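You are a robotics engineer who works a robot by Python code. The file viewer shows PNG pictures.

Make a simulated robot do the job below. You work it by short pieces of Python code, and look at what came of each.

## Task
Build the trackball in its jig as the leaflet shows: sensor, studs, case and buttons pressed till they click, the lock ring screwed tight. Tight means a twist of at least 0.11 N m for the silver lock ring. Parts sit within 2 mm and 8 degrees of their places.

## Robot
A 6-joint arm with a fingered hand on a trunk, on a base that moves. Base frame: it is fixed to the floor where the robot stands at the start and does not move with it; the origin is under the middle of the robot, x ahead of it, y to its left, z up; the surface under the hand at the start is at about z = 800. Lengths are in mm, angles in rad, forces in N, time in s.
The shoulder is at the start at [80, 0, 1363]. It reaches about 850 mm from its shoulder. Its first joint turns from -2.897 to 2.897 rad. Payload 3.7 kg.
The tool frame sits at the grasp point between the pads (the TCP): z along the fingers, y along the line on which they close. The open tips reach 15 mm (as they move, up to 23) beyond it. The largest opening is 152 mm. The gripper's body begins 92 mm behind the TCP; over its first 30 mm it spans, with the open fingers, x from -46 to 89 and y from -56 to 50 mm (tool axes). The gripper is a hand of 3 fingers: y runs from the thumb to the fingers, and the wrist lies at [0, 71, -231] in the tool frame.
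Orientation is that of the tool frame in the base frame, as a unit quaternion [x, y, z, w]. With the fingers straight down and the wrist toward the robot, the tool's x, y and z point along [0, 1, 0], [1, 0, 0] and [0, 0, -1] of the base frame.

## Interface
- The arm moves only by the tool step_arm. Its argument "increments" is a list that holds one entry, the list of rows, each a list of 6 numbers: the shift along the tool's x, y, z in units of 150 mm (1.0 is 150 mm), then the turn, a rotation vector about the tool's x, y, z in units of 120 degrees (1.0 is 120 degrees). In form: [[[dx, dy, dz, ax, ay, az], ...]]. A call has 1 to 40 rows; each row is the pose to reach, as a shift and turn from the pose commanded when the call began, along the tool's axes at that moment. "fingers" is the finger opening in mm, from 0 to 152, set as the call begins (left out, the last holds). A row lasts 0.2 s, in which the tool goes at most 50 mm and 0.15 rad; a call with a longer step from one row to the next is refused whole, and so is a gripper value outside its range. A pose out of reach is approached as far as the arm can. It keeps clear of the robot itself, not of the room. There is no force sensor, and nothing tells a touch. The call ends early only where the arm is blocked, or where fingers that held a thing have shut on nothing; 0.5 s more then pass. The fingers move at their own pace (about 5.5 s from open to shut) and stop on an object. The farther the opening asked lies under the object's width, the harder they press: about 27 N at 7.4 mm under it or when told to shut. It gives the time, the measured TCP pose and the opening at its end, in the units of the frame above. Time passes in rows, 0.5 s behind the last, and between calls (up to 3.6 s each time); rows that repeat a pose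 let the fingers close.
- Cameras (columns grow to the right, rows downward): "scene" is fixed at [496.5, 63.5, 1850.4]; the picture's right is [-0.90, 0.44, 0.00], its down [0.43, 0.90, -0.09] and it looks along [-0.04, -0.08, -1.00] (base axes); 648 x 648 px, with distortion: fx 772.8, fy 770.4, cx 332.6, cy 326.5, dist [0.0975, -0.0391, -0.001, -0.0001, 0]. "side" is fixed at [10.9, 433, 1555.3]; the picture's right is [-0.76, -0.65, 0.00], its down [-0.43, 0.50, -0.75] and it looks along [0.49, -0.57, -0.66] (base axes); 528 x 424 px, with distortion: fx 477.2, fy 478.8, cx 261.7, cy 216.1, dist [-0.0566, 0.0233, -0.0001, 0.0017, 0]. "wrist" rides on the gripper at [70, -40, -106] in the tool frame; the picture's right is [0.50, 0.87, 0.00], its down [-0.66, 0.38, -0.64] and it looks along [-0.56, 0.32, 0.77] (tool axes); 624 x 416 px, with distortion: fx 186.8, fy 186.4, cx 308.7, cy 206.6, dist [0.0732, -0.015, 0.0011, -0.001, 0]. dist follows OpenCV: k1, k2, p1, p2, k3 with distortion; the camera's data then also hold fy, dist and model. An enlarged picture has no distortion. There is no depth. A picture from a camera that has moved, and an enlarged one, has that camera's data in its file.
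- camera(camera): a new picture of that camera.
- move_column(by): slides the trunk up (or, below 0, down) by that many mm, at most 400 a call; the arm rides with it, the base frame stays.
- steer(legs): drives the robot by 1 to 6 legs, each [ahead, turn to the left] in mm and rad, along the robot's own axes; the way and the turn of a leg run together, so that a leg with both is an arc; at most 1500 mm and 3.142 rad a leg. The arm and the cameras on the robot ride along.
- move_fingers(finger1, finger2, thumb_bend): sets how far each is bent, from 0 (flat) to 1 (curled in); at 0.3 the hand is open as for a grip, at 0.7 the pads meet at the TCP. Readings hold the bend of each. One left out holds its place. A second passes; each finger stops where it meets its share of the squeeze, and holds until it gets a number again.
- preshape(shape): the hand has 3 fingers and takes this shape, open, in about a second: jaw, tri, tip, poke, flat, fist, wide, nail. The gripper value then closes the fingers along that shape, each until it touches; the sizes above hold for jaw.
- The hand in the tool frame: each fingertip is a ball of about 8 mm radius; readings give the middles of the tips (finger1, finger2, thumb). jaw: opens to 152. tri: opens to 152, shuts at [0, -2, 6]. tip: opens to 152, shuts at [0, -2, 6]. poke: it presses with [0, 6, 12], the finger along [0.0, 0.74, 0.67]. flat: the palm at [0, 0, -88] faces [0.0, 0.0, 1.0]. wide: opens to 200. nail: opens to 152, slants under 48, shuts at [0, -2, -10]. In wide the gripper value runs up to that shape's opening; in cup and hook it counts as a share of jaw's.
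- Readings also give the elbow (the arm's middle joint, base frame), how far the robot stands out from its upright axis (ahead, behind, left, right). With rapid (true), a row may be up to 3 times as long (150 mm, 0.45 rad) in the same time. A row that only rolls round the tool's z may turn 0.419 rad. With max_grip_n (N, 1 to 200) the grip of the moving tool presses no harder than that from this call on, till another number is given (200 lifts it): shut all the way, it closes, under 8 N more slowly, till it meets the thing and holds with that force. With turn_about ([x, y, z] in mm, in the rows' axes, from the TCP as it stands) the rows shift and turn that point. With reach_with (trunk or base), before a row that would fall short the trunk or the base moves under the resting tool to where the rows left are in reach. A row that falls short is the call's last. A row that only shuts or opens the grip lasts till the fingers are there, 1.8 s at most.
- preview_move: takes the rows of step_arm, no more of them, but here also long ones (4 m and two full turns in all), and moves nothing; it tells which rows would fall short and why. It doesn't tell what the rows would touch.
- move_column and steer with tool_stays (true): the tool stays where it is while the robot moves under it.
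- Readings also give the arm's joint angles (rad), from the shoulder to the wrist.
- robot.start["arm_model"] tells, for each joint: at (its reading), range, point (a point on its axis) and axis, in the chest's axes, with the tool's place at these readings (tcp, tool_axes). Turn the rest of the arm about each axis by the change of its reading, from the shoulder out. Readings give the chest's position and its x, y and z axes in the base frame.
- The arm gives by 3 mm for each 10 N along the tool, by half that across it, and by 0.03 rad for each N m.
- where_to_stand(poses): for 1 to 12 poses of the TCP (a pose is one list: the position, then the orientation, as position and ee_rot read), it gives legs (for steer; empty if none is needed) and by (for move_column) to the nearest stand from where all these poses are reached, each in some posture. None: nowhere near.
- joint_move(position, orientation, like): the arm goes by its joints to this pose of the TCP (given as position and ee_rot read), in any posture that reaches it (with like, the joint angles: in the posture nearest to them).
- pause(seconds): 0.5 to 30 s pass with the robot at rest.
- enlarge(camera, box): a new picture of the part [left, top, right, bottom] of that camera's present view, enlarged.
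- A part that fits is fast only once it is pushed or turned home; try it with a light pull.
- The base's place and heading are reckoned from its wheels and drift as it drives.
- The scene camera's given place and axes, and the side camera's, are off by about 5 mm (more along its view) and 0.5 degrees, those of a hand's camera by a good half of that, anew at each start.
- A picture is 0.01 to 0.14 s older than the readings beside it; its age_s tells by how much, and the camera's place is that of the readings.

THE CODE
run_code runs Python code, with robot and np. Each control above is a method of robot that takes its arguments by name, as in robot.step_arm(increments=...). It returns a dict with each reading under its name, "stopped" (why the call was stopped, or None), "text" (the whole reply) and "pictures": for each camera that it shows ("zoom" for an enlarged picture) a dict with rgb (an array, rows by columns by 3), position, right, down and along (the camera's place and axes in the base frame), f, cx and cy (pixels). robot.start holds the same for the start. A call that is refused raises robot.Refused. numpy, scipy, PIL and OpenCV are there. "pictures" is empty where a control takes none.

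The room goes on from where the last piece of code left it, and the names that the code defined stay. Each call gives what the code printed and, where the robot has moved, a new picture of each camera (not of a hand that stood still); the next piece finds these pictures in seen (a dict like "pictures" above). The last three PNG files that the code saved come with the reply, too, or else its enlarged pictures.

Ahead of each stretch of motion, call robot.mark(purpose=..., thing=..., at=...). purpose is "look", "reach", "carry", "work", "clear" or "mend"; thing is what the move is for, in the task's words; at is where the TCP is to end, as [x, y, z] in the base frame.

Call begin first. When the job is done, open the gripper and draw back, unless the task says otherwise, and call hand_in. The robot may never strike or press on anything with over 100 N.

Request:
begin()

```text
The code runs in /workdir/runs/start0.
time: 0.0
position: [523.2, -293.7, 1006.2]
ee_rot: [0.707, 0.707, 0.0, 0.0]
width: 152.1
shape: jaw
bend: [0.3, 0.3, 0.3]
fingertips: [[72.7, 41.6, 6.5], [-74.1, 41.9, 5.8], [-0.3, -84.6, 5.9]]
joint angles: [0.517, 1.34, 0.0, 0.047, -0.356, -1.993, -0.562]
elbow: [379.2, -169.4, 1319.4]
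trunk travel left (down, up): [-724.0, 116.0]
robot x, y, heading: [2.3, -2.0, 0.001]
stands out: [655.0, 268.0, 304.0, 377.0]
chest position: [-0.6, 1.3, 1362.9]
chest axes: [[1.0, 0.0, 0.0], [0.0, 1.0, 0.0001], [0.0, -0.0001, 1.0]]
at 0 s; pictures: scene, wrist, side
```

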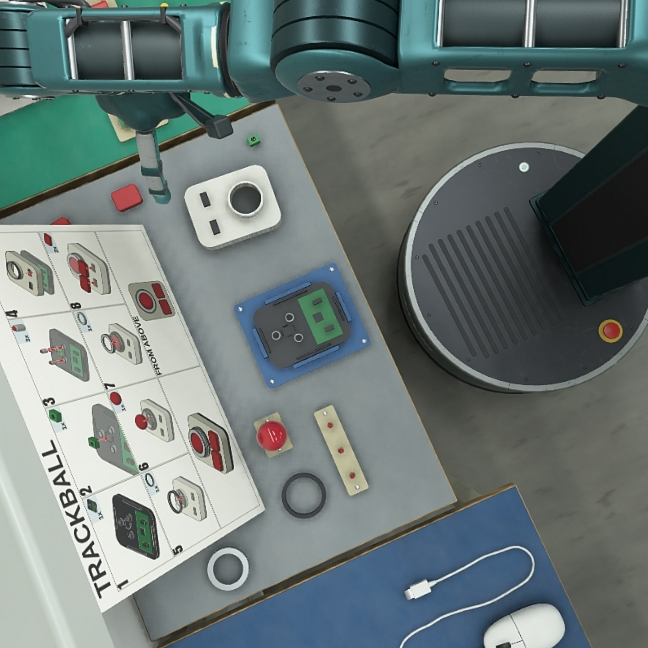

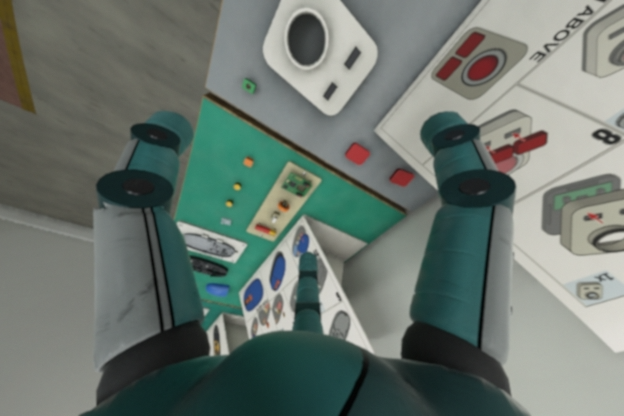

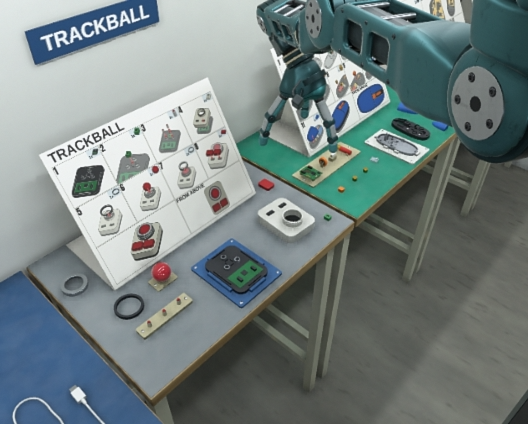

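```python
import json
print({k:v for k,v in robot.start.items() if k not in('pictures',)})
for k,p in robot.start['pictures'].items():
    print(k,{a:(b if a!='rgb' else b.shape) for a,b in p.items()})
from PIL import Image
def zoom(cam,box,name=None):
    r=robot.enlarge(camera=cam,box=box)
    p=r['pictures']['zoom']
    if name: Image.fromarray(p['rgb']).save(name)
    return p
p=zoom('side',[30,70,270,300],'a.png')
print({a:(b if a!='rgb' else b.shape) for a,b in p.items()})
p=zoom('scene',[0,210,280,620],'b.png')
```

```text
{'stopped': None, 'text': 'time: 0.0\nposition: [523.2, -293.7, 1006.2]\nee_rot: [0.707, 0.707, 0.0, 0.0]\nwidth: 152.1\nshape: jaw\nbend: [0.3, 0.3, 0.3]\nfingertips: [[72.7, 41.6, 6.5], [-74.1, 41.9, 5.8], [-0.3, -84.6, 5.9]]\njoint angles: [0.517, 1.34, 0.0, 0.047, -0.356, -1.993, -0.562]\nelbow: [379.2, -169.4, 1319.4]\ntrunk travel left (down, up): [-724.0, 116.0]\nrobot x, y, heading: [2.3, -2.0, 0.001]\nstands out: [655.0, 268.0, 304.0, 377.0]\nchest position: [-0.6, 1.3, 1362.9]\nchest axes: [[1.0, 0.0, 0.0], [0.0, 1.0, 0.0001], [0.0, -0.0001, 1.0]]', 'time': 0.0, 'position': [523.2, -293.7, 1006.2], 'ee_rot': [0.707, 0.707, 0.0, 0.0], 'width': 152.1, 'shape': 'jaw', 'bend': [0.3, 0.3, 0.3], 'fingertips': [[72.7, 41.6, 6.5], [-74.1, 41.9, 5.8], [-0.3, -84.6, 5.9]], 'joint angles': [0.517, 1.34, 0.0, 0.047, -0.356, -1.993, -0.562], 'elbow': [379.2, -169.4, 1319.4], 'trunk travel left (down, up)': [-724.0, 116.0], 'robot x, y, heading': [2.3, -2.0, 0.001], 'stands out': [655.0, 268.0, 304.0, 377.0], 'chest position': [-0.6, 1.3, 1362.9], 'chest axes': [[1.0, 0.0, 0.0], [0.0, 1.0, 0.0001], [0.0, -0.0001, 1.0]], 'arm_model': {'at': [0.51662, 1.34076, 0.0, 0.04643, -0.35552, -1.99282, -0.56147], 'range': [[-2.86234, 2.86234], [-1.15192, 2.16421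], [0.0, 0.0], [0.03491, 2.56563], [-2.86234, 2.86234], [-2.00713, 0.95993], [-3.00197, 3.00197]], 'point': [[79.9, 0.2, 98.3], [79.9, 0.1, 0.1], [166.6, -49.1, -23.3], [375.8, -168.0, -43.6], [441.8, -205.5, -93.3], [594.0, -291.9, -125.8], [549.0, -291.9, -179.4]], 'axis': [[0.0, -0.0001, -1.0], [-0.494, -0.8695, 0.0001], [0.0, 0.0, 0.0], [-0.494, -0.8695, 0.0001], [0.8549, -0.4857, -0.1824], [-0.4079, -0.8464, 0.3423], [-0.6426, -0.0002, -0.7662]], 'slides': [False, False, False, False, False, False, False], 'tcp': [523.3, -292.0, -356.4], 'tool_axes': [[0.0, 1.0, -0.0002], [1.0, 0.0, 0.0002], [0.0002, -0.0002, -1.0]]}}
scene {'position': array([ 496.5,   63.5, 1850.4]), 'right': array([-0.9002,  0.4354,  0.    ]), 'down': array([ 0.4336,  0.8964, -0.0916]), 'along': array([-0.0399, -0.0825, -0.9958]), 'f': 772.8, 'cx': 332.6, 'cy': 326.5, 'fy': 770.4, 'dist': array([ 0.0975, -0.0391, -0.001 , -0.0001,  0.    ]), 'model': 'radial', 'age_s': 0.086, 'rgb': (648, 648, 3)}
wrist {'position': array([ 482.6, -222.8, 1113.5]), 'right': array([ 8.658e-01,  5.003e-01, -8.000e-04]), 'down': array([ 0.3833, -0.6623,  0.6438]), 'along': array([ 0.3217, -0.5577, -0.7652]), 'f': 186.8, 'cx': 308.7, 'cy': 206.6, 'fy': 186.4, 'dist': array([ 0.0732, -0.015 ,  0.0011, -0.001 ,  0.    ]), 'model': 'radial', 'age_s': 0.041, 'rgb': (416, 624, 3)}
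side {'position': array([  10.9,  433. , 1555.3]), 'right': array([-0.7582, -0.652 ,  0.    ]), 'down': array([-0.4331,  0.5036, -0.7475]), 'along': array([ 0.4874, -0.5667, -0.6643]), 'f': 477.2, 'cx': 261.7, 'cy': 216.1, 'fy': 478.8, 'dist': array([-0.0566,  0.0233, -0.0001,  0.0017,  0.    ]), 'model': 'radial', 'age_s': 0.115, 'rgb': (424, 528, 3)}
{'position': array([  10.9,  433. , 1555.3]), 'right': array([-0.7582, -0.652 ,  0.    ]), 'down': array([-0.4331,  0.5036, -0.7475]), 'along': array([ 0.4874, -0.5667, -0.6643]), 'f': 869.3, 'cx': 471.6, 'cy': 270.1, 'age_s': 0.115, 'rgb': (425, 528, 3)}
at 0 s; pictures: a.png, b.png
```

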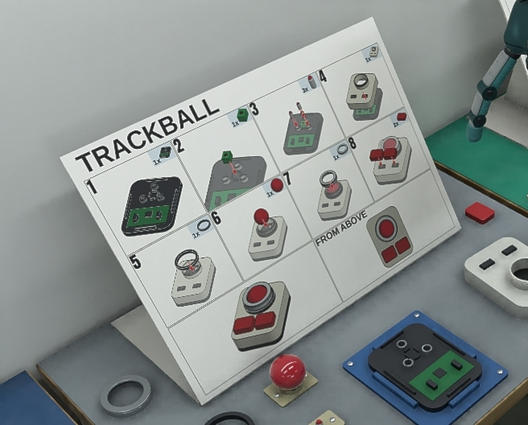

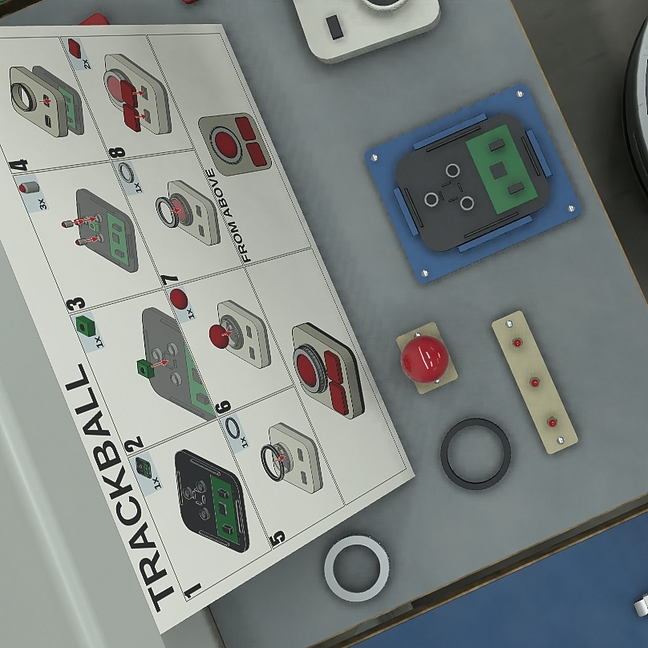

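```python
import cv2
def zs(cam,c,half,rot=0):
    p=zoom(cam,[int(c[0]-half),int(c[1]-half),int(c[0]+half),int(c[1]+half)])
    im=Image.fromarray(p['rgb'])
    if rot: im=im.rotate(rot,resample=Image.BICUBIC)
    return im
def tile(ims,cols,name):
    w=max(i.size[0] for i in ims);h=max(i.size[1] for i in ims)
    rows=(len(ims)+cols-1)//cols
    T=Image.new('RGB',(w*cols,h*rows))
    for k,i in enumerate(ims): T.paste(i,((k%cols)*w,(k//cols)*h))
    T.save(name)
tile([zs('scene',c,55,-110) for c in [(125,525),(100,440),(60,355),(55,270)]],2,'a.png')
tile([zs('scene',c,55,-110) for c in [(180,500),(145,418),(112,342),(80,265)]],2,'b.png')
tile([zs('scene',c,55,-110) for c in [(208,442),(150,300)]],2,'c.png')
```

```text
at 0 s; pictures: a.png, b.png, c.png
```

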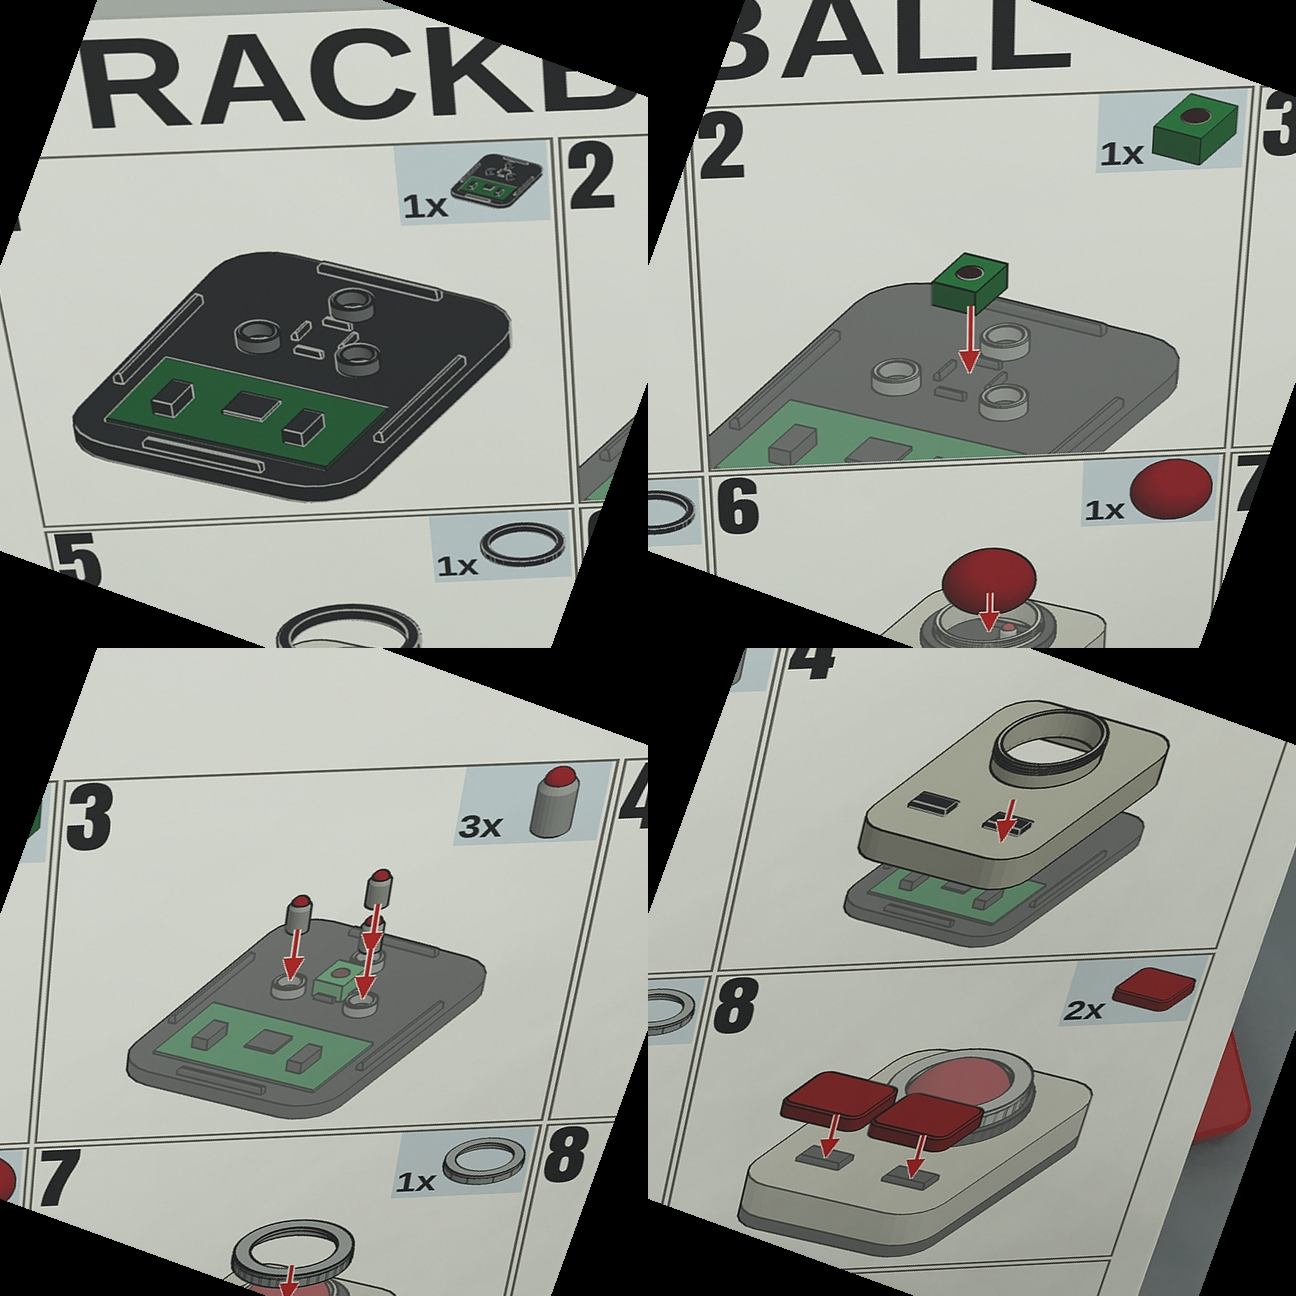

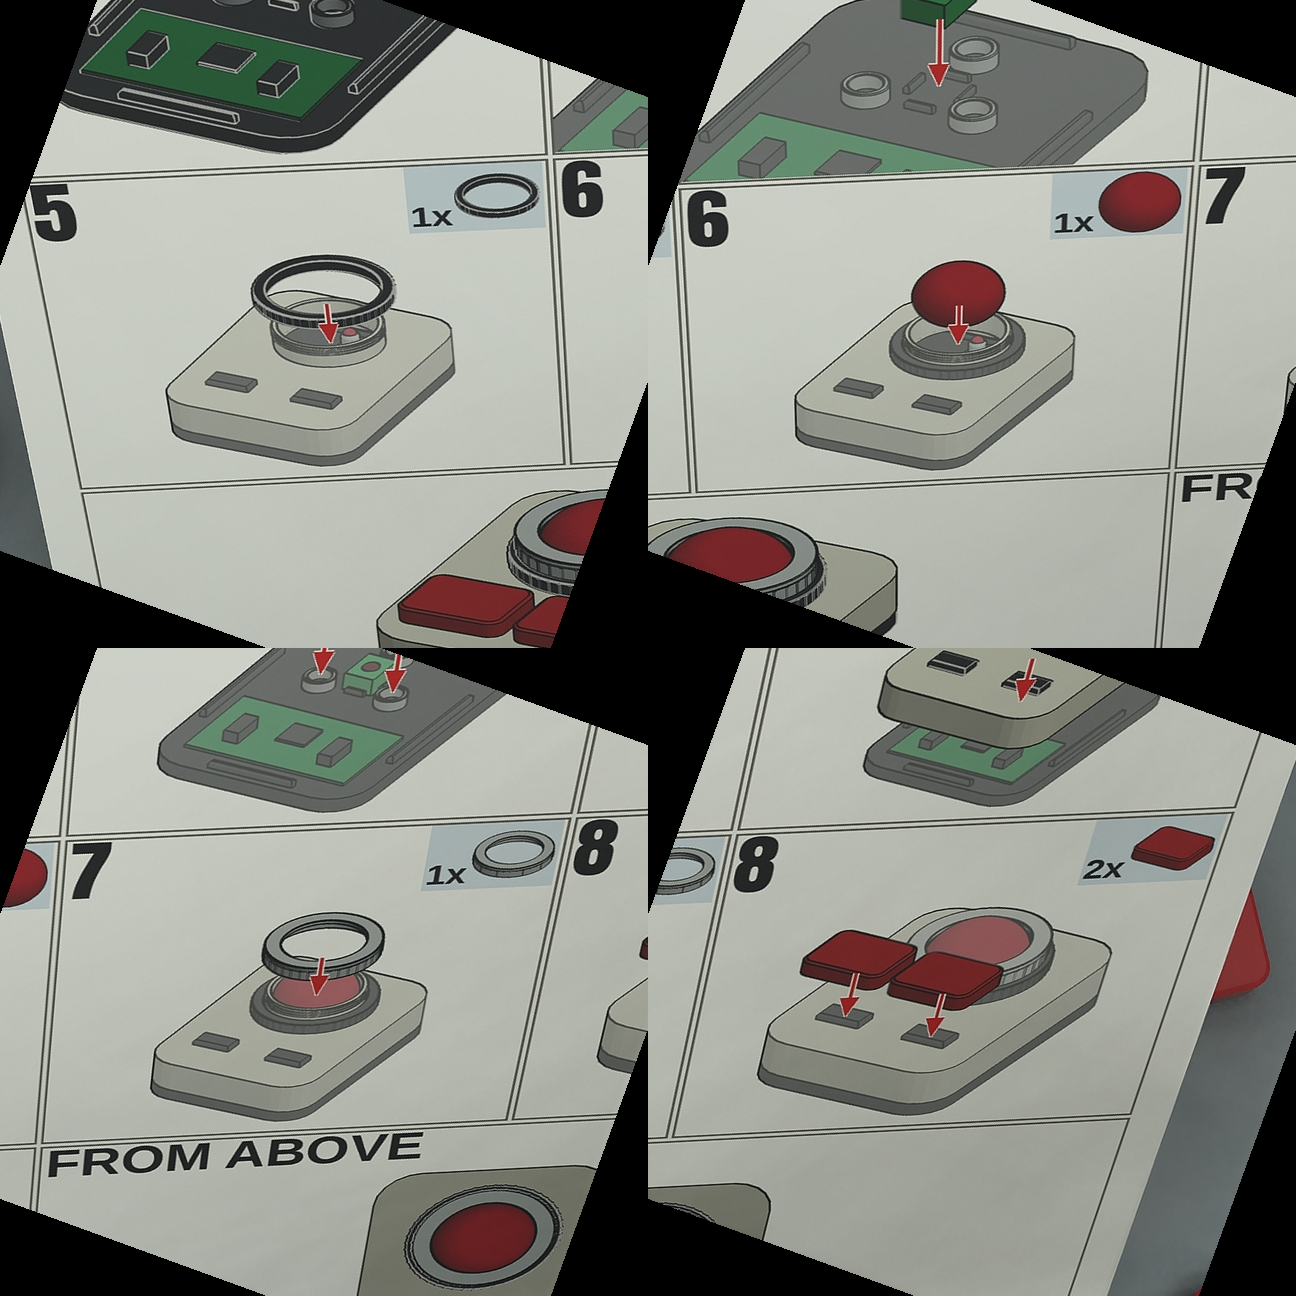

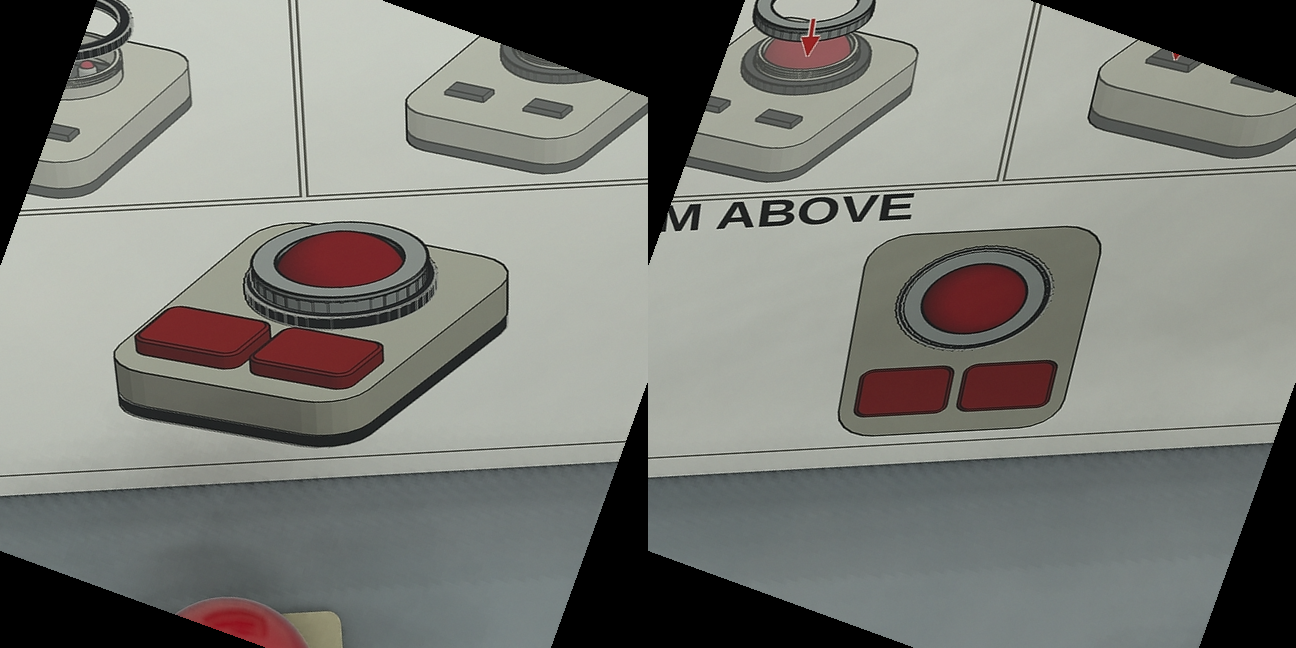

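```python
Z={}
def zz(key,cam,c,half):
    p=zoom(cam,[int(c[0]-half),int(c[1]-half),int(c[0]+half),int(c[1]+half)])
    Z[key]=p
    return Image.fromarray(p['rgb'])
tile([zz('jig','scene',(302,326),72),zz('case','scene',(236,190),66),zz('studs','scene',(335,450),54),zz('ring','scene',(262,530),66)],2,'a.png')
tile([zz('sjig','side',(236,272),48),zz('scase','side',(298,217),44),zz('sstuds','side',(163,305),44),zz('sring','side',(100,295),48)],2,'b.png')
tile([zz('btn','scene',(100,200),54),zz('sens','scene',(254,141),20),zz('sock','scene',(287,328),25),zz('ball','scene',(272,435),30)],2,'c.png')
```

```text
at 0 s; pictures: a.png, b.png, c.png
```

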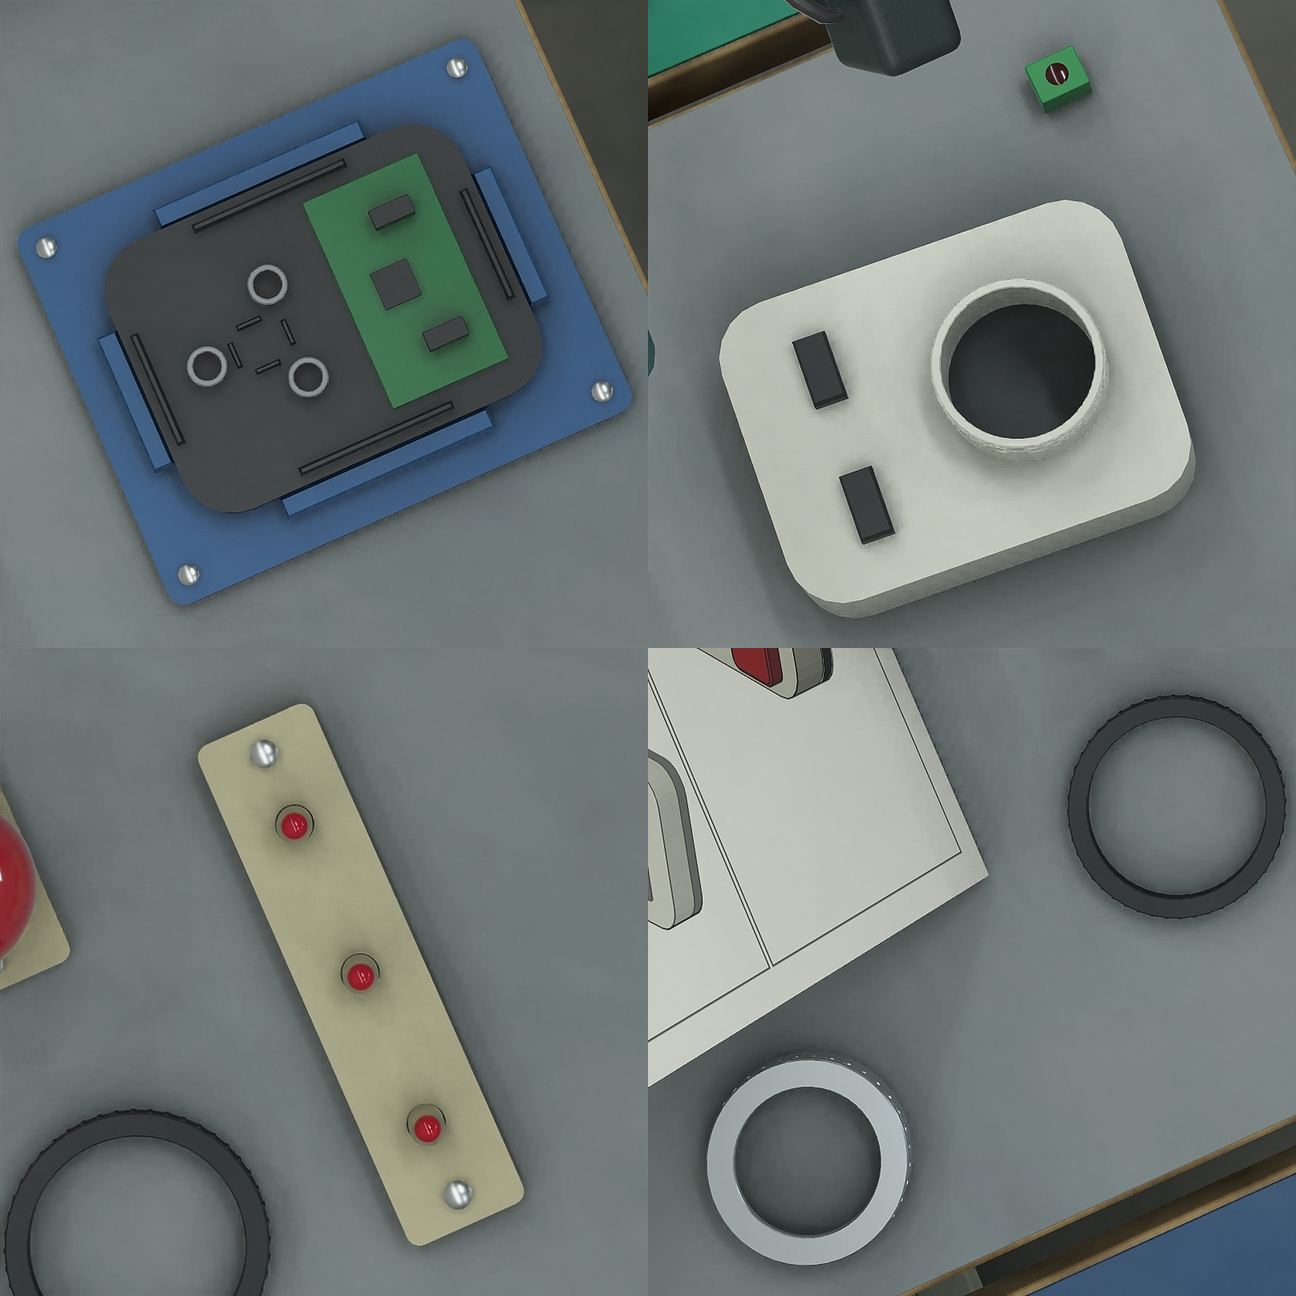

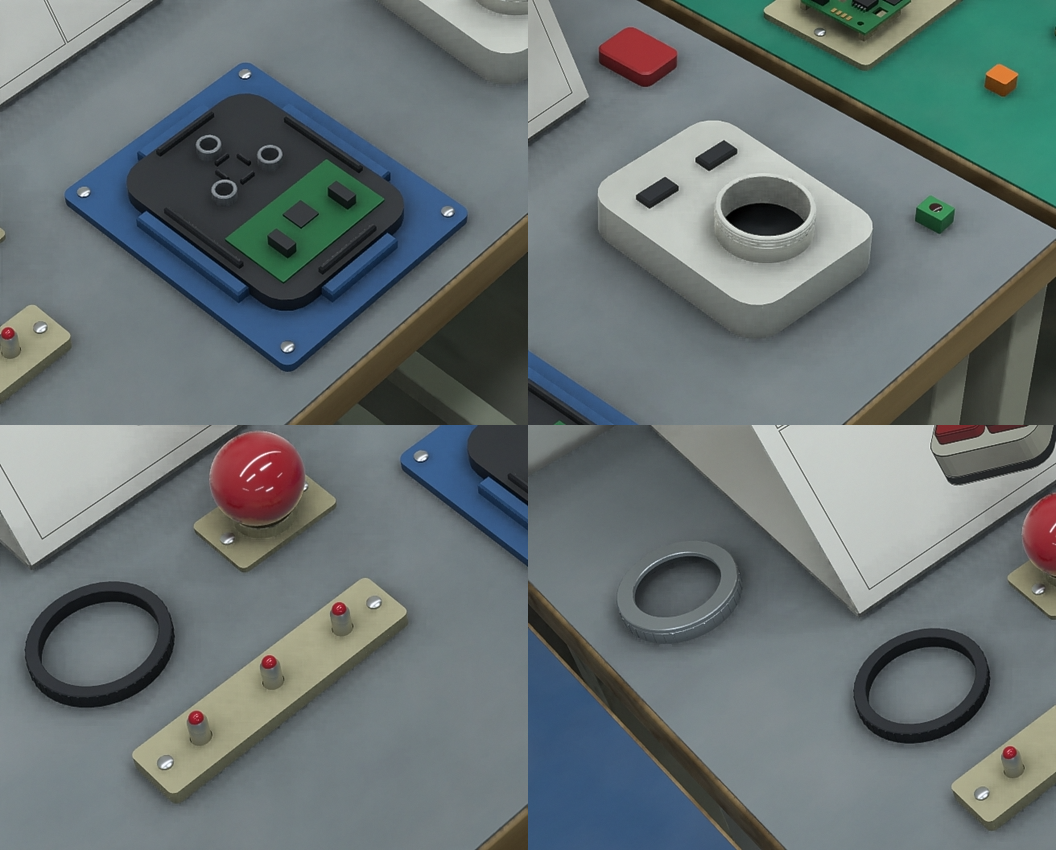

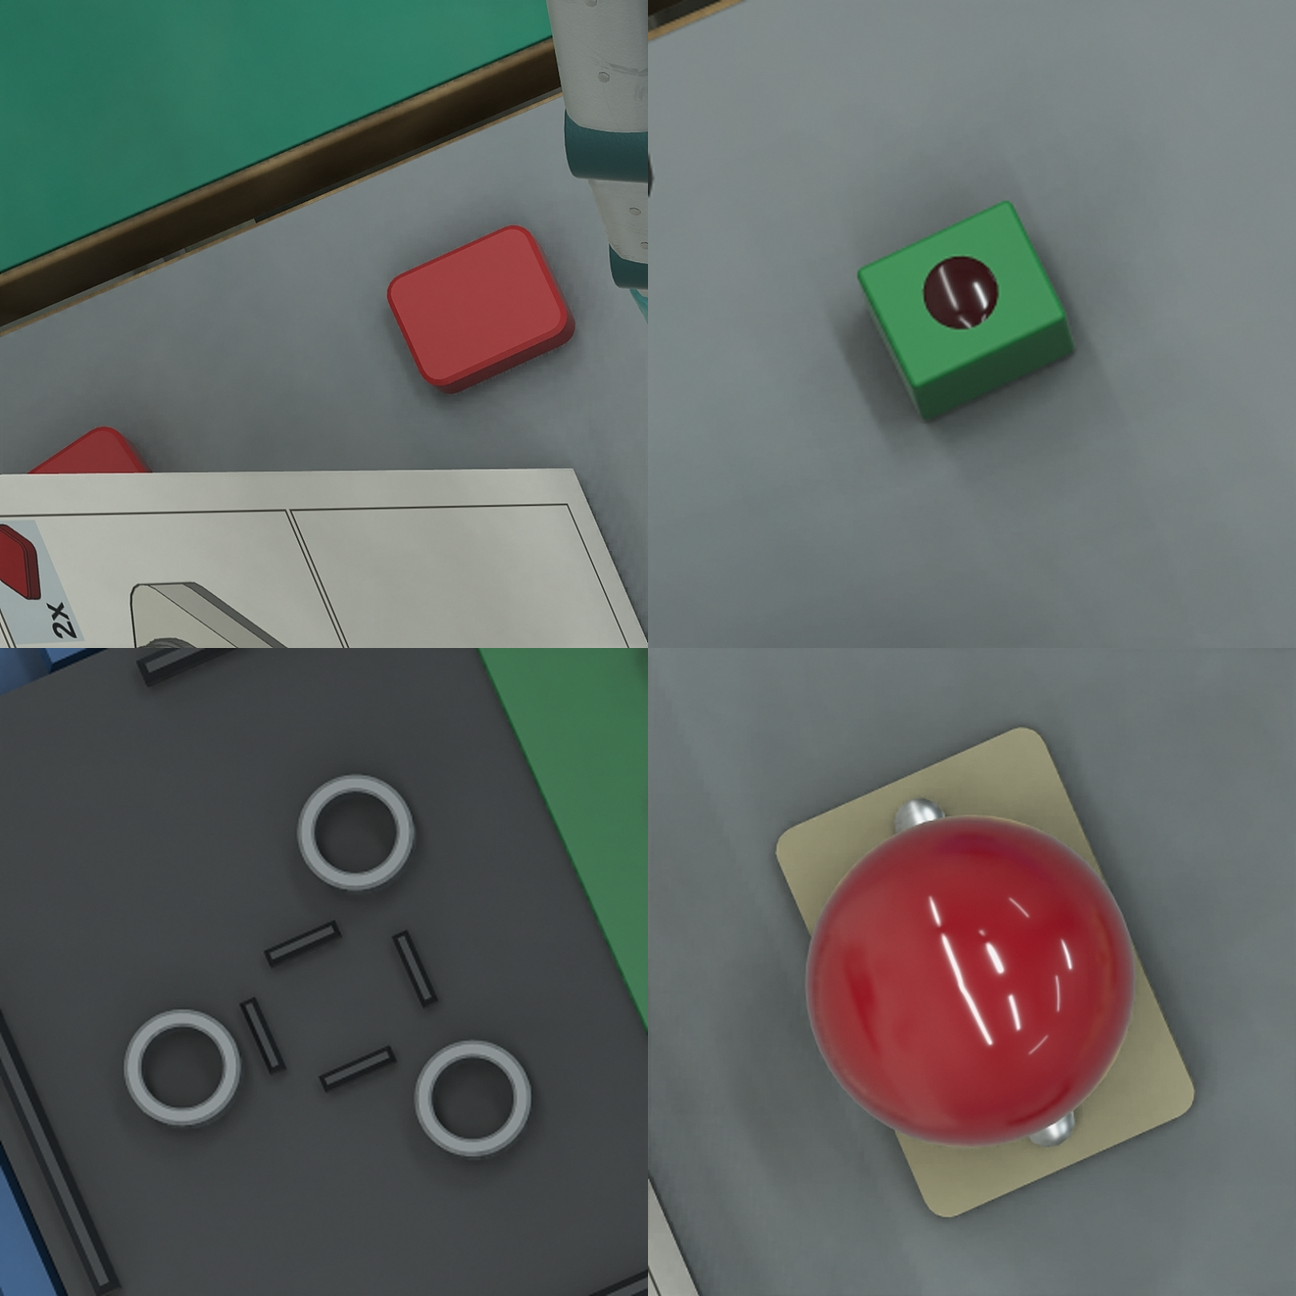

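```python
from scipy.spatial.transform import Rotation as Rot
from scipy.optimize import least_squares
np.set_printoptions(precision=2,suppress=True,linewidth=160)
def camR(p): return np.array([p['right'],p['down'],p['along']]).T
def nrm(p,u,v):
    x=(u-p['cx'])/p['f']; y=(v-p['cy'])/p.get('fy',p['f'])
    if 'dist' in p:
        K=np.array([[p['f'],0,p['cx']],[0,p['fy'],p['cy']],[0,0,1]])
        x,y=cv2.undistortPoints(np.array([[[u,v]]],float),K,np.array(p['dist']))[0,0]
    return np.array([x,y,1.])
def ray(p,u,v):
    d=camR(p)@nrm(p,u,v); return np.array(p['position'],float),d/np.linalg.norm(d)
def onz(p,u,v,z):
    o,d=ray(p,u,v); return o+d*(z-o[2])/d[2]
def tri(rs):
    A=np.zeros((3,3));b=np.zeros(3)
    for o,d in rs:
        M=np.eye(3)-np.outer(d,d);A+=M;b+=M@o
    X=np.linalg.solve(A,b)
    return X,[np.linalg.norm(np.cross(X-o,d)) for o,d in rs]
for k in Z: print(k,Z[k]['f'],Z[k]['cx'],Z[k]['cy'],Z[k]['rgb'].shape)
M=[('screwA','jig',(46,247),'sjig',(245,73)),
('screwB','jig',(457,67),'sjig',(447,211)),
('screwC','jig',(602,391),'sjig',(288,346)),
('screwD','jig',(189,574),'sjig',(83,191)),
('sock1','jig',(207,366),'sjig',(208.5,144)),
('sock2','jig',(267,284.5),'sjig',(269.5,154)),
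('sock3','jig',(308.5,377),'sjig',(224,189)),
('pcb1','jig',(303.5,203),'sjig',(326,159.5)),
('pcb2','jig',(417.5,153),'sjig',(384,199)),
('pcb3','jig',(508,357),'sjig',(284,281)),
('pcb4','jig',(394,407),'sjig',(226,239)),
('sens','case',(1057-648,73),'scase',(935-528,207)),
('neck','case',(1018.5-648,365),'scase',(765-528,205)),
('sw1','case',(819-648,367),'scase',(716-528,153)),
('sw2','case',(866-648,502),'scase',(657-528,190)),
('st1','studs',(294.5,825-648),'sstuds',(339.5,609-425)),
('st2','studs',(361,976-648),'sstuds',(269,662-425)),
('st3','studs',(427.5,1128-648),'sstuds',(196,718-425)),
('rs1','studs',(263.5,753-648),'sstuds',(374,603-425)),
('rs2','studs',(457.5,1194-648),'sstuds',(165.5,762-425)),
('bring','ring',(1177-648,807-648),'sring',(921-528,681-425)),
('lring','ring',(807-648,1162-648),'sring',(678-528,586-425)),
('ball','ball',(970-648,980-648),'sstuds',(257,478-425)),
('btn','btn',(478,306),'scase',(638-528,51)),
]
for n,a,ua,b,ub in M:
    X,e=tri([ray(Z[a],*ua),ray(Z[b],*ub)]); print(n,X,np.round(e,1))
```

```text
jig 3471.6 461.1 326.1 (648, 648, 3)
case 3810.2 797.5 994.5 (648, 648, 3)
studs 4644.5 309.5 -418.2 (648, 648, 3)
ring 3814.9 670.4 -675.4 (648, 648, 3)
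sjig 2109.7 378.3 -34.9 (425, 528, 3)
scase 2309.2 88.1 208.1 (425, 528, 3)
sstuds 2278.7 739.2 -214.0 (425, 528, 3)
sring 2080.7 977.6 -135.1 (425, 528, 3)
btn 4658.5 1709.2 1079.8 (648, 648, 3)
sens 12222.9 1559.0 3245.7 (648, 648, 3)
sock 9987.9 913.2 304.0 (648, 648, 3)
ball 8352.5 977.2 -849.8 (648, 648, 3)
screwA [557.27 -99.16 807.27] [0. 0.]
screwB [421.51 -94.55 806.56] [0.2 0.2]
screwC [424.95  13.16 806.03] [0. 0.]
screwD [560.83   8.97 806.93] [0.3 0.3]
sock1 [528.58 -44.12 819.05] [0.1 0.1]
sock2 [501.96 -58.38 819.03] [0. 0.]
sock3 [502.78 -27.97 819.1 ] [0.1 0.1]
pcb1 [481.6  -76.18 815.01] [0.2 0.2]
pcb2 [444.12 -74.98 815.03] [0.1 0.1]
pcb3 [446.38  -7.86 814.76] [0. 0.]
pcb4 [483.69  -9.12 814.41] [0.1 0.1]
sens [ 439.98 -303.29  811.24] [0. 0.]
neck [ 485.3  -224.91  838.91] [0.3 0.3]
sw1 [ 534.94 -251.36  826.52] [0.2 0.2]
sw2 [ 539.27 -211.71  826.36] [0.2 0.2]
st1 [515.58  95.3  818.81] [0.1 0.1]
st2 [516.81 131.39 818.87] [0.2 0.2]
st3 [518.06 167.41 818.41] [0.2 0.2]
rs1 [515.15  78.36 806.96] [0.2 0.2]
rs2 [518.59 184.35 807.2 ] [0.1 0.1]
bring [587.4  163.82 805.65] [0.2 0.2]
lring [716.23 204.5  808.  ] [0.1 0.1]
ball [590.16  74.04 825.68] [0.2 0.2]
btn [ 630.   -304.18  810.28] [0.2 0.2]
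at 0 s; pictures: none, as the robot has not moved
```

```python
def proj(p,X):
    c=camR(p).T@(np.array(X,float)-p['position'])
    x,y=c[0]/c[2],c[1]/c[2]
    if 'dist' in p:
        k1,k2,p1,p2,k3=p['dist'];r2=x*x+y*y;g=1+k1*r2+k2*r2*r2
        x,y=x*g+2*p1*x*y+p2*(r2+2*x*x),y*g+p1*(r2+2*y*y)+2*p2*x*y
    return np.array([p['f']*x+p['cx'],p.get('fy',p['f'])*y+p['cy']]),c[2]
st=robot.start
def tips(r):
    R=Rot.from_quat(r['ee_rot']); return np.array(r['position'])+R.apply(r['fingertips'])
T=tips(st);print(T)
from PIL import ImageDraw
base=st['pictures']
def zat(cam,X,half):
    p=base[cam] if cam!='wrist' else robot.camera(camera='wrist')['pictures']['wrist']
    u,_=proj(p,X)
    return zoom(cam,[int(u[0]-half),int(u[1]-half),int(u[0]+half),int(u[1]+half)])
def circ(p,Xs,rad,im=None,col=(255,255,0)):
    im=im or Image.fromarray(p['rgb']);d=ImageDraw.Draw(im)
    for X in Xs:
        u,z=proj(p,X);r=rad*p['f']/z
        d.ellipse([u[0]-r,u[1]-r,u[0]+r,u[1]+r],outline=col)
    return im
ims=[]
for cam,i in [('scene',0),('side',0),('side',2),('side',1)]:
    p=zat(cam,T[i],25);Z[f'tip{cam}{i}']=p;ims.append(circ(p,T,8))
tile(ims,2,'a.png')
p=zoom('wrist',[220,0,440,200],'b.png');Z['w0']=p
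```

```text
[[ 564.8 -221.   999.7]
 [ 565.1 -367.8 1000.4]
 [ 438.6 -294.  1000.3]]
at 0 s; pictures: a.png, b.png
```

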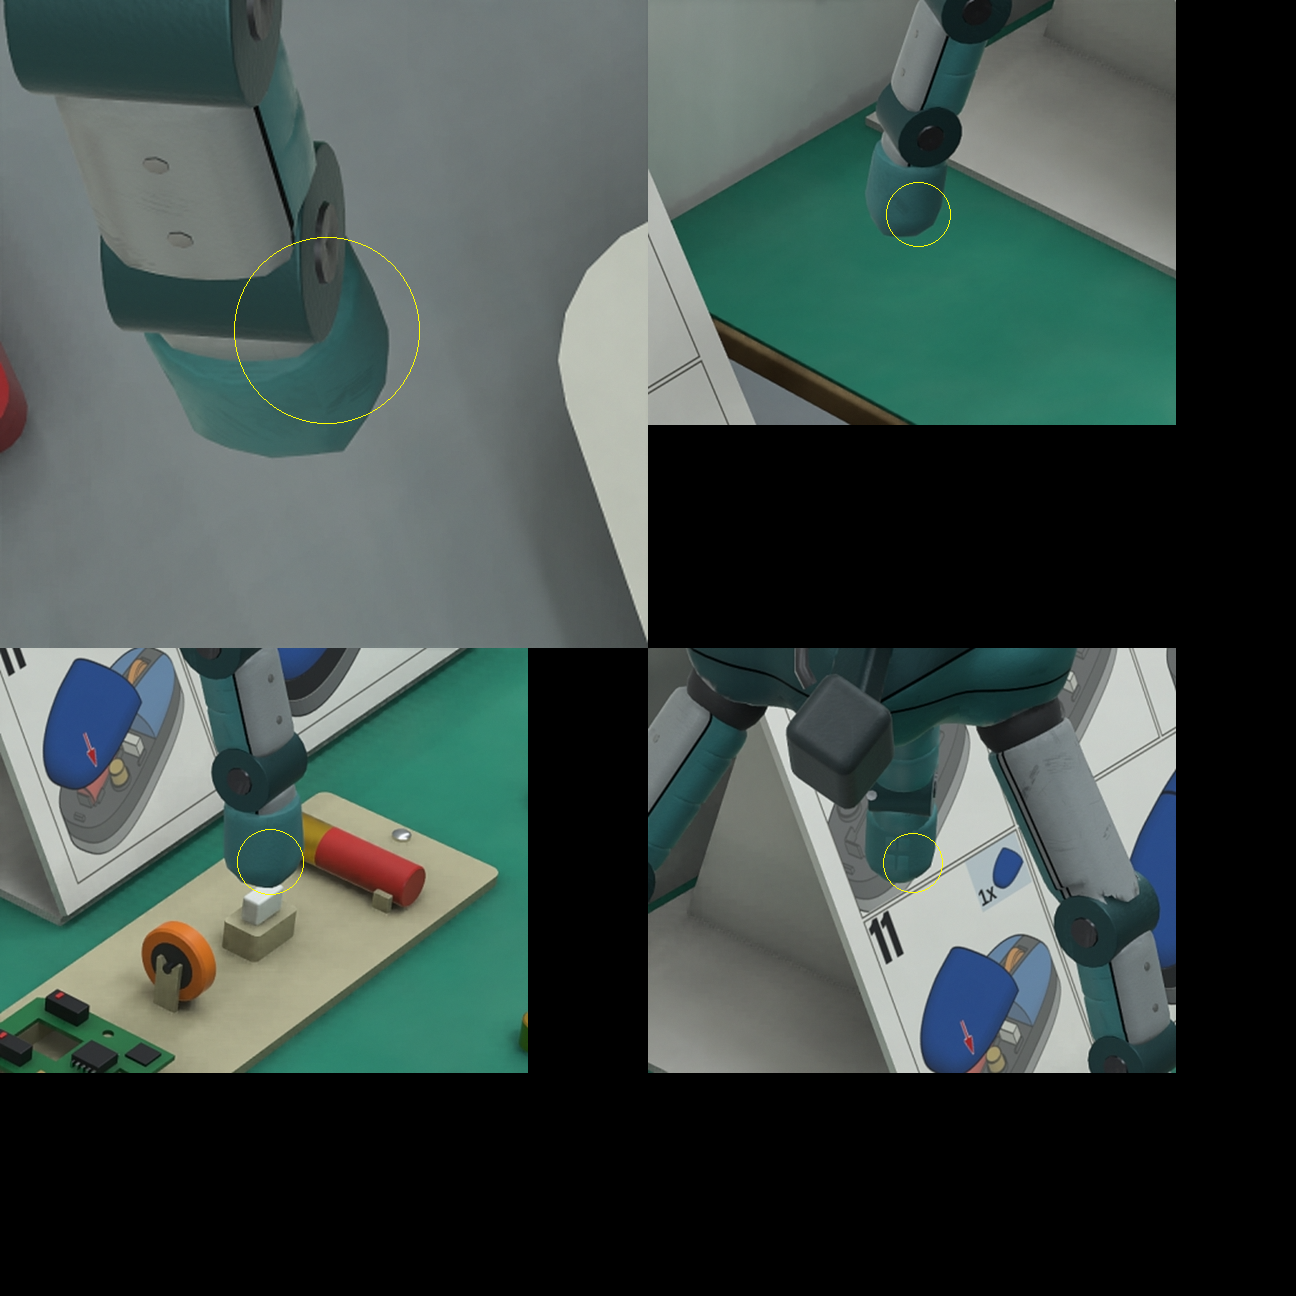

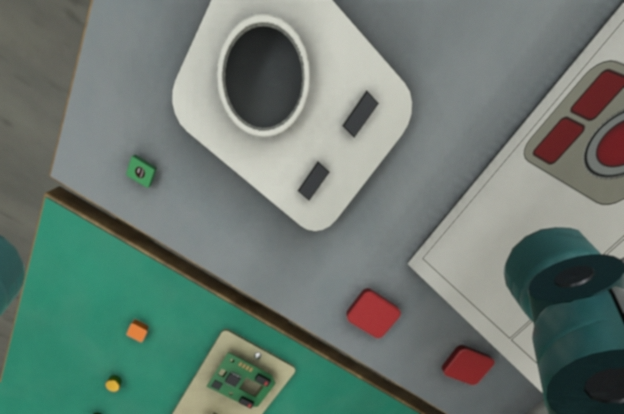

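```python
am=st['arm_model']
q0=np.array(am['at']);rng=np.array(am['range']);PT=np.array(am['point']);AX=np.array(am['axis'])
J=[0,1,3,4,5,6]
def fk(q,full=False):
    R=np.eye(3);t=np.zeros(3);pts={}
    for j in J:
        pts[j]=R@PT[j]+t
        Rj=Rot.from_rotvec(AX[j]/np.linalg.norm(AX[j])*(q[j]-q0[j])).as_matrix()
        t=t+R@(PT[j]-Rj@PT[j]);R=R@Rj
    P=R@np.array(am['tcp'])+t; RR=R@np.array(am['tool_axes']).T
    return (P,RR,pts) if full else (P,RR)
R0=np.array([[0,1,0],[1,0,0],[0,0,-1.]]).T
def Ryaw(deg): return Rot.from_euler('z',deg,degrees=True).as_matrix()@R0
chest=np.array([0,0,1362.9])
def ik(P,R,qi,ch=None):
    ch=chest if ch is None else ch
    def f(x):
        q=np.zeros(7);q[J]=x
        p,r=fk(q)
        return np.r_[(p+ch-P)/300,Rot.from_matrix(r@R.T).as_rotvec()]
    s=least_squares(f,np.array(qi)[J],method='lm')
    q=np.zeros(7);q[J]=s.x
    m=min(np.min(q[J]-rng[J,0]),np.min(rng[J,1]-q[J]))
    return q,np.linalg.norm(s.fun),m
for name,P in [('sens',[440,-303,815]),('jig',[511,-43,830]),('stud',[517,131,825]),('lring',[716,204,820]),('btn2',[700,-305,820])]:
    print(name)
    for sg in(1,-1):
        q=q0.copy()
        for y in range(0,211,15):
            q,e,m=ik(np.array(P),Ryaw(sg*y),q)
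            if y%30==0: print('  ',sg*y,q[J],round(e,3),round(m,2))
S=base['scene'];D=base['side']
for n,a,b in [('bl',(264,510),(121,291)),('br',(143,224),(257,194)),('tl',(102,612),(39,152))]:
    print(n,tri([ray(S,*a),ray(D,*b)]))
print(onz(Z['w0'],141,173,811),onz(Z['w0'],374,314,810),onz(Z['w0'],468,366,810),onz(Z['w0'],264,75,839))
```

```text
sens
   0 [ 0.61  0.92  0.24 -0.38 -1.74 -0.56] 0.021 0.2
   30 [ 0.57  0.7   0.69 -0.62 -1.73 -1.09] 0.0 0.27
   60 [ 0.55  0.53  1.02 -0.7  -1.54 -1.58] 0.0 0.47
   90 [ 0.57  0.4   1.24 -0.6  -1.27 -2.07] 0.0 0.73
   120 [ 0.64  0.32  1.37 -0.3  -1.05 -2.67] 0.0 0.33
   150 [ 0.73  0.31  1.38  0.16 -1.01 -3.39] 0.0 -0.38
   180 [ 0.81  0.37  1.29  0.53 -1.19 -4.03] 0.0 -1.03
   210 [ 0.85  0.48  1.1   0.69 -1.45 -4.55] 0.0 -1.55
   0 [ 0.61  0.92  0.24 -0.38 -1.74 -0.56] 0.021 0.2
   -30 [ 0.68  0.93  0.24 -0.1  -1.83 -0.15] 0.052 0.18
   -60 [ 0.74  0.93  0.24  0.2  -1.81  0.29] 0.046 0.2
   -90 [ 0.8   0.92  0.24  0.47 -1.68  0.69] 0.004 0.2
   -120 [ 0.84  0.64  0.81  0.66 -1.68  1.25] 0.0 0.32
   -150 [ 0.85  0.48  1.1   0.69 -1.45  1.73] 0.0 0.55
   -180 [ 0.81  0.37  1.29  0.53 -1.19  2.25] 0.0 0.75
   -210 [ 0.73  0.31  1.38  0.16 -1.01  2.9 ] 0.0 0.1
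jig
   0 [ 0.09  1.15 -0.28 -0.05 -1.57 -0.07] 0.0 -0.31
   30 [ 0.02  1.19 -0.39 -0.34 -1.43 -0.38] 0.0 -0.43
   60 [-0.04  1.25 -0.6  -0.63 -1.16 -0.6 ] 0.0 -0.63
   90 [-0.06  1.31 -0.81 -1.01 -0.86 -0.68] 0.0 -0.85
   120 [-0.05  1.34 -0.99 -1.6  -0.61 -0.56] 0.0 -1.03
   150 [ 0.02  1.35 -1.11 -2.43 -0.5  -0.25] 0.0 -1.14
   180 [ 0.12  1.35 -1.14 -3.31 -0.48  0.06] 0.0 -1.17
   210 [ 0.21  1.35 -1.07 -4.18 -0.52  0.37] 0.0 -1.32
   0 [ 0.09  1.15 -0.28 -0.05 -1.57 -0.07] 0.0 -0.31
   -30 [ 0.16  1.17 -0.33  0.23 -1.5   0.27] 0.0 -0.37
   -60 [ 0.22  1.23 -0.52  0.52 -1.27  0.53] 0.0 -0.55
   -90 [ 0.26  1.29 -0.73  0.85 -0.97  0.67] 0.0 -0.77
   -120 [ 0.26  1.33 -0.93  1.35 -0.69  0.63] 0.0 -0.96
   -150 [ 0.21  1.35 -1.07  2.1  -0.52  0.37] 0.0 -1.11
   -180 [ 0.12  1.35 -1.14  2.98 -0.48  0.06] 0.0 -1.17
   -210 [ 0.02  1.35 -1.11  3.85 -0.5  -0.25] 0.0 -1.14
stud
   0 [-0.25  0.94  0.24  0.17 -1.85  0.24] 0.002 0.16
   30 [-0.32  0.94  0.24 -0.13 -1.86 -0.19] 0.004 0.15
   60 [-0.39  0.75  0.63 -0.44 -1.94 -0.7 ] 0.0 0.07
   90 [-0.43  0.6   0.93 -0.64 -1.81 -1.21] 0.0 0.19
   120 [-0.45  0.46  1.19 -0.7  -1.58 -1.68] 0.0 0.43
   150 [-0.42  0.34  1.37 -0.57 -1.3  -2.16] 0.0 0.71
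   180 [-0.34  0.27  1.48 -0.25 -1.09 -2.76] 0.0 0.24
   210 [-0.25  0.27  1.48  0.2  -1.08 -3.45] 0.0 -0.45
   0 [-0.25  0.94  0.24  0.17 -1.85  0.24] 0.002 0.16
   -30 [-0.19  1.11 -0.2   0.44 -1.49  0.55] 0.0 -0.23
   -60 [-0.15  1.21 -0.49  0.72 -1.14  0.74] 0.0 -0.53
   -90 [-0.14  1.28 -0.74  1.11 -0.79  0.8 ] 0.0 -0.77
   -120 [-0.17  1.32 -0.92  1.74 -0.52  0.63] 0.0 -0.95
   -150 [-0.25  1.33 -1.01  2.68 -0.4   0.22] 0.0 -1.05
   -180 [-0.34  1.33 -1.01  3.72 -0.41 -0.27] 0.0 -1.04
   -210 [-0.42  1.31 -0.9   4.63 -0.55 -0.66] 0.0 -1.77
lring
   0 [-0.28  1.04  0.24  0.18 -1.65  0.26] 0.507 0.2
   30 [-0.33  1.04  0.24 -0.13 -1.66 -0.18] 0.511 0.2
   60 [-0.37  1.03  0.24 -0.41 -1.55 -0.6 ] 0.476 0.2
   90 [-0.4   1.01  0.24 -0.63 -1.35 -0.99] 0.411 0.2
   120 [-0.4   0.99  0.24 -0.77 -1.07 -1.36] 0.331 0.2
   150 [-0.38  0.98  0.24 -0.77 -0.76 -1.78] 0.254 0.2
   180 [-0.34  0.96  0.24 -0.46 -0.48 -2.47] 0.205 0.2
   210 [-0.29  0.96  0.24  0.34 -0.45 -3.63] 0.2 -0.62
   0 [-0.28  1.04  0.24  0.18 -1.65  0.26] 0.507 0.2
   -30 [-0.24  1.03  0.24  0.46 -1.52  0.67] 0.466 0.2
   -60 [-0.22  1.01  0.24  0.67 -1.3   1.05] 0.397 0.2
   -90 [-0.22  0.99  0.24  0.78 -1.02  1.43] 0.316 0.2
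   -120 [-0.24  0.97  0.24  0.74 -0.71  1.88] 0.243 0.2
   -150 [-0.29  0.96  0.24  0.34 -0.45  2.66] 0.2 0.2
   -180 [-0.34  0.96  0.24 -0.46 -0.48  3.81] 0.205 -0.81
   -210 [-0.38  0.98  0.24 -0.77 -0.76  4.5 ] 0.254 -1.5
btn2
   0 [ 0.42  1.05  0.24 -0.27 -1.6  -0.38] 0.556 0.2
   30 [ 0.39  1.03  0.24 -0.53 -1.44 -0.78] 0.506 0.2
   60 [ 0.37  1.01  0.24 -0.71 -1.2  -1.15] 0.432 0.2
   90 [ 0.37  0.99  0.24 -0.79 -0.91 -1.53] 0.352 0.2
   120 [ 0.4   0.98  0.24 -0.69 -0.6  -2.04] 0.286 0.2
   150 [ 0.45  0.97  0.24 -0.11 -0.4  -2.98] 0.257 0.02
   180 [ 0.5   0.98  0.24  0.6  -0.53 -4.06] 0.275 -1.06
   210 [ 0.54  0.99  0.24  0.79 -0.83 -4.64] 0.333 -1.64
   0 [ 0.42  1.05  0.24 -0.27 -1.6  -0.38] 0.556 0.2
   -30 [ 0.46  1.05  0.24  0.04 -1.65  0.06] 0.571 0.2
   -60 [ 0.5   1.04  0.24  0.34 -1.57  0.48] 0.547 0.2
   -90 [ 0.54  1.03  0.24  0.58 -1.39  0.88] 0.489 0.2
   -120 [ 0.55  1.01  0.24  0.74 -1.13  1.25] 0.412 0.2
   -150 [ 0.54  0.99  0.24  0.79 -0.83  1.64] 0.333 0.2
   -180 [ 0.5   0.98  0.24  0.6  -0.53  2.22] 0.275 0.2
   -210 [ 0.45  0.97  0.24 -0.11 -0.4   3.3 ] 0.257 -0.3
bl (array([640.23, 152.99, 796.75]), [np.float64(6.257039294665494), np.float64(6.257039294665687)])
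br (array([ 626.15, -263.56,  803.04]), [np.float64(0.4957899910207184), np.float64(0.49578999102078186)])
tl (array([ 785.53,  152.51, 1072.97]), [np.float64(1.3693209811756972), np.float64(1.369320981175734)])
[ 434.49 -300.54  811.  ] [ 623.9  -300.88  810.  ] [ 724.37 -297.44  810.  ] [ 479.08 -220.85  839.  ]
at 0 s; pictures: none, as the robot has not moved
```

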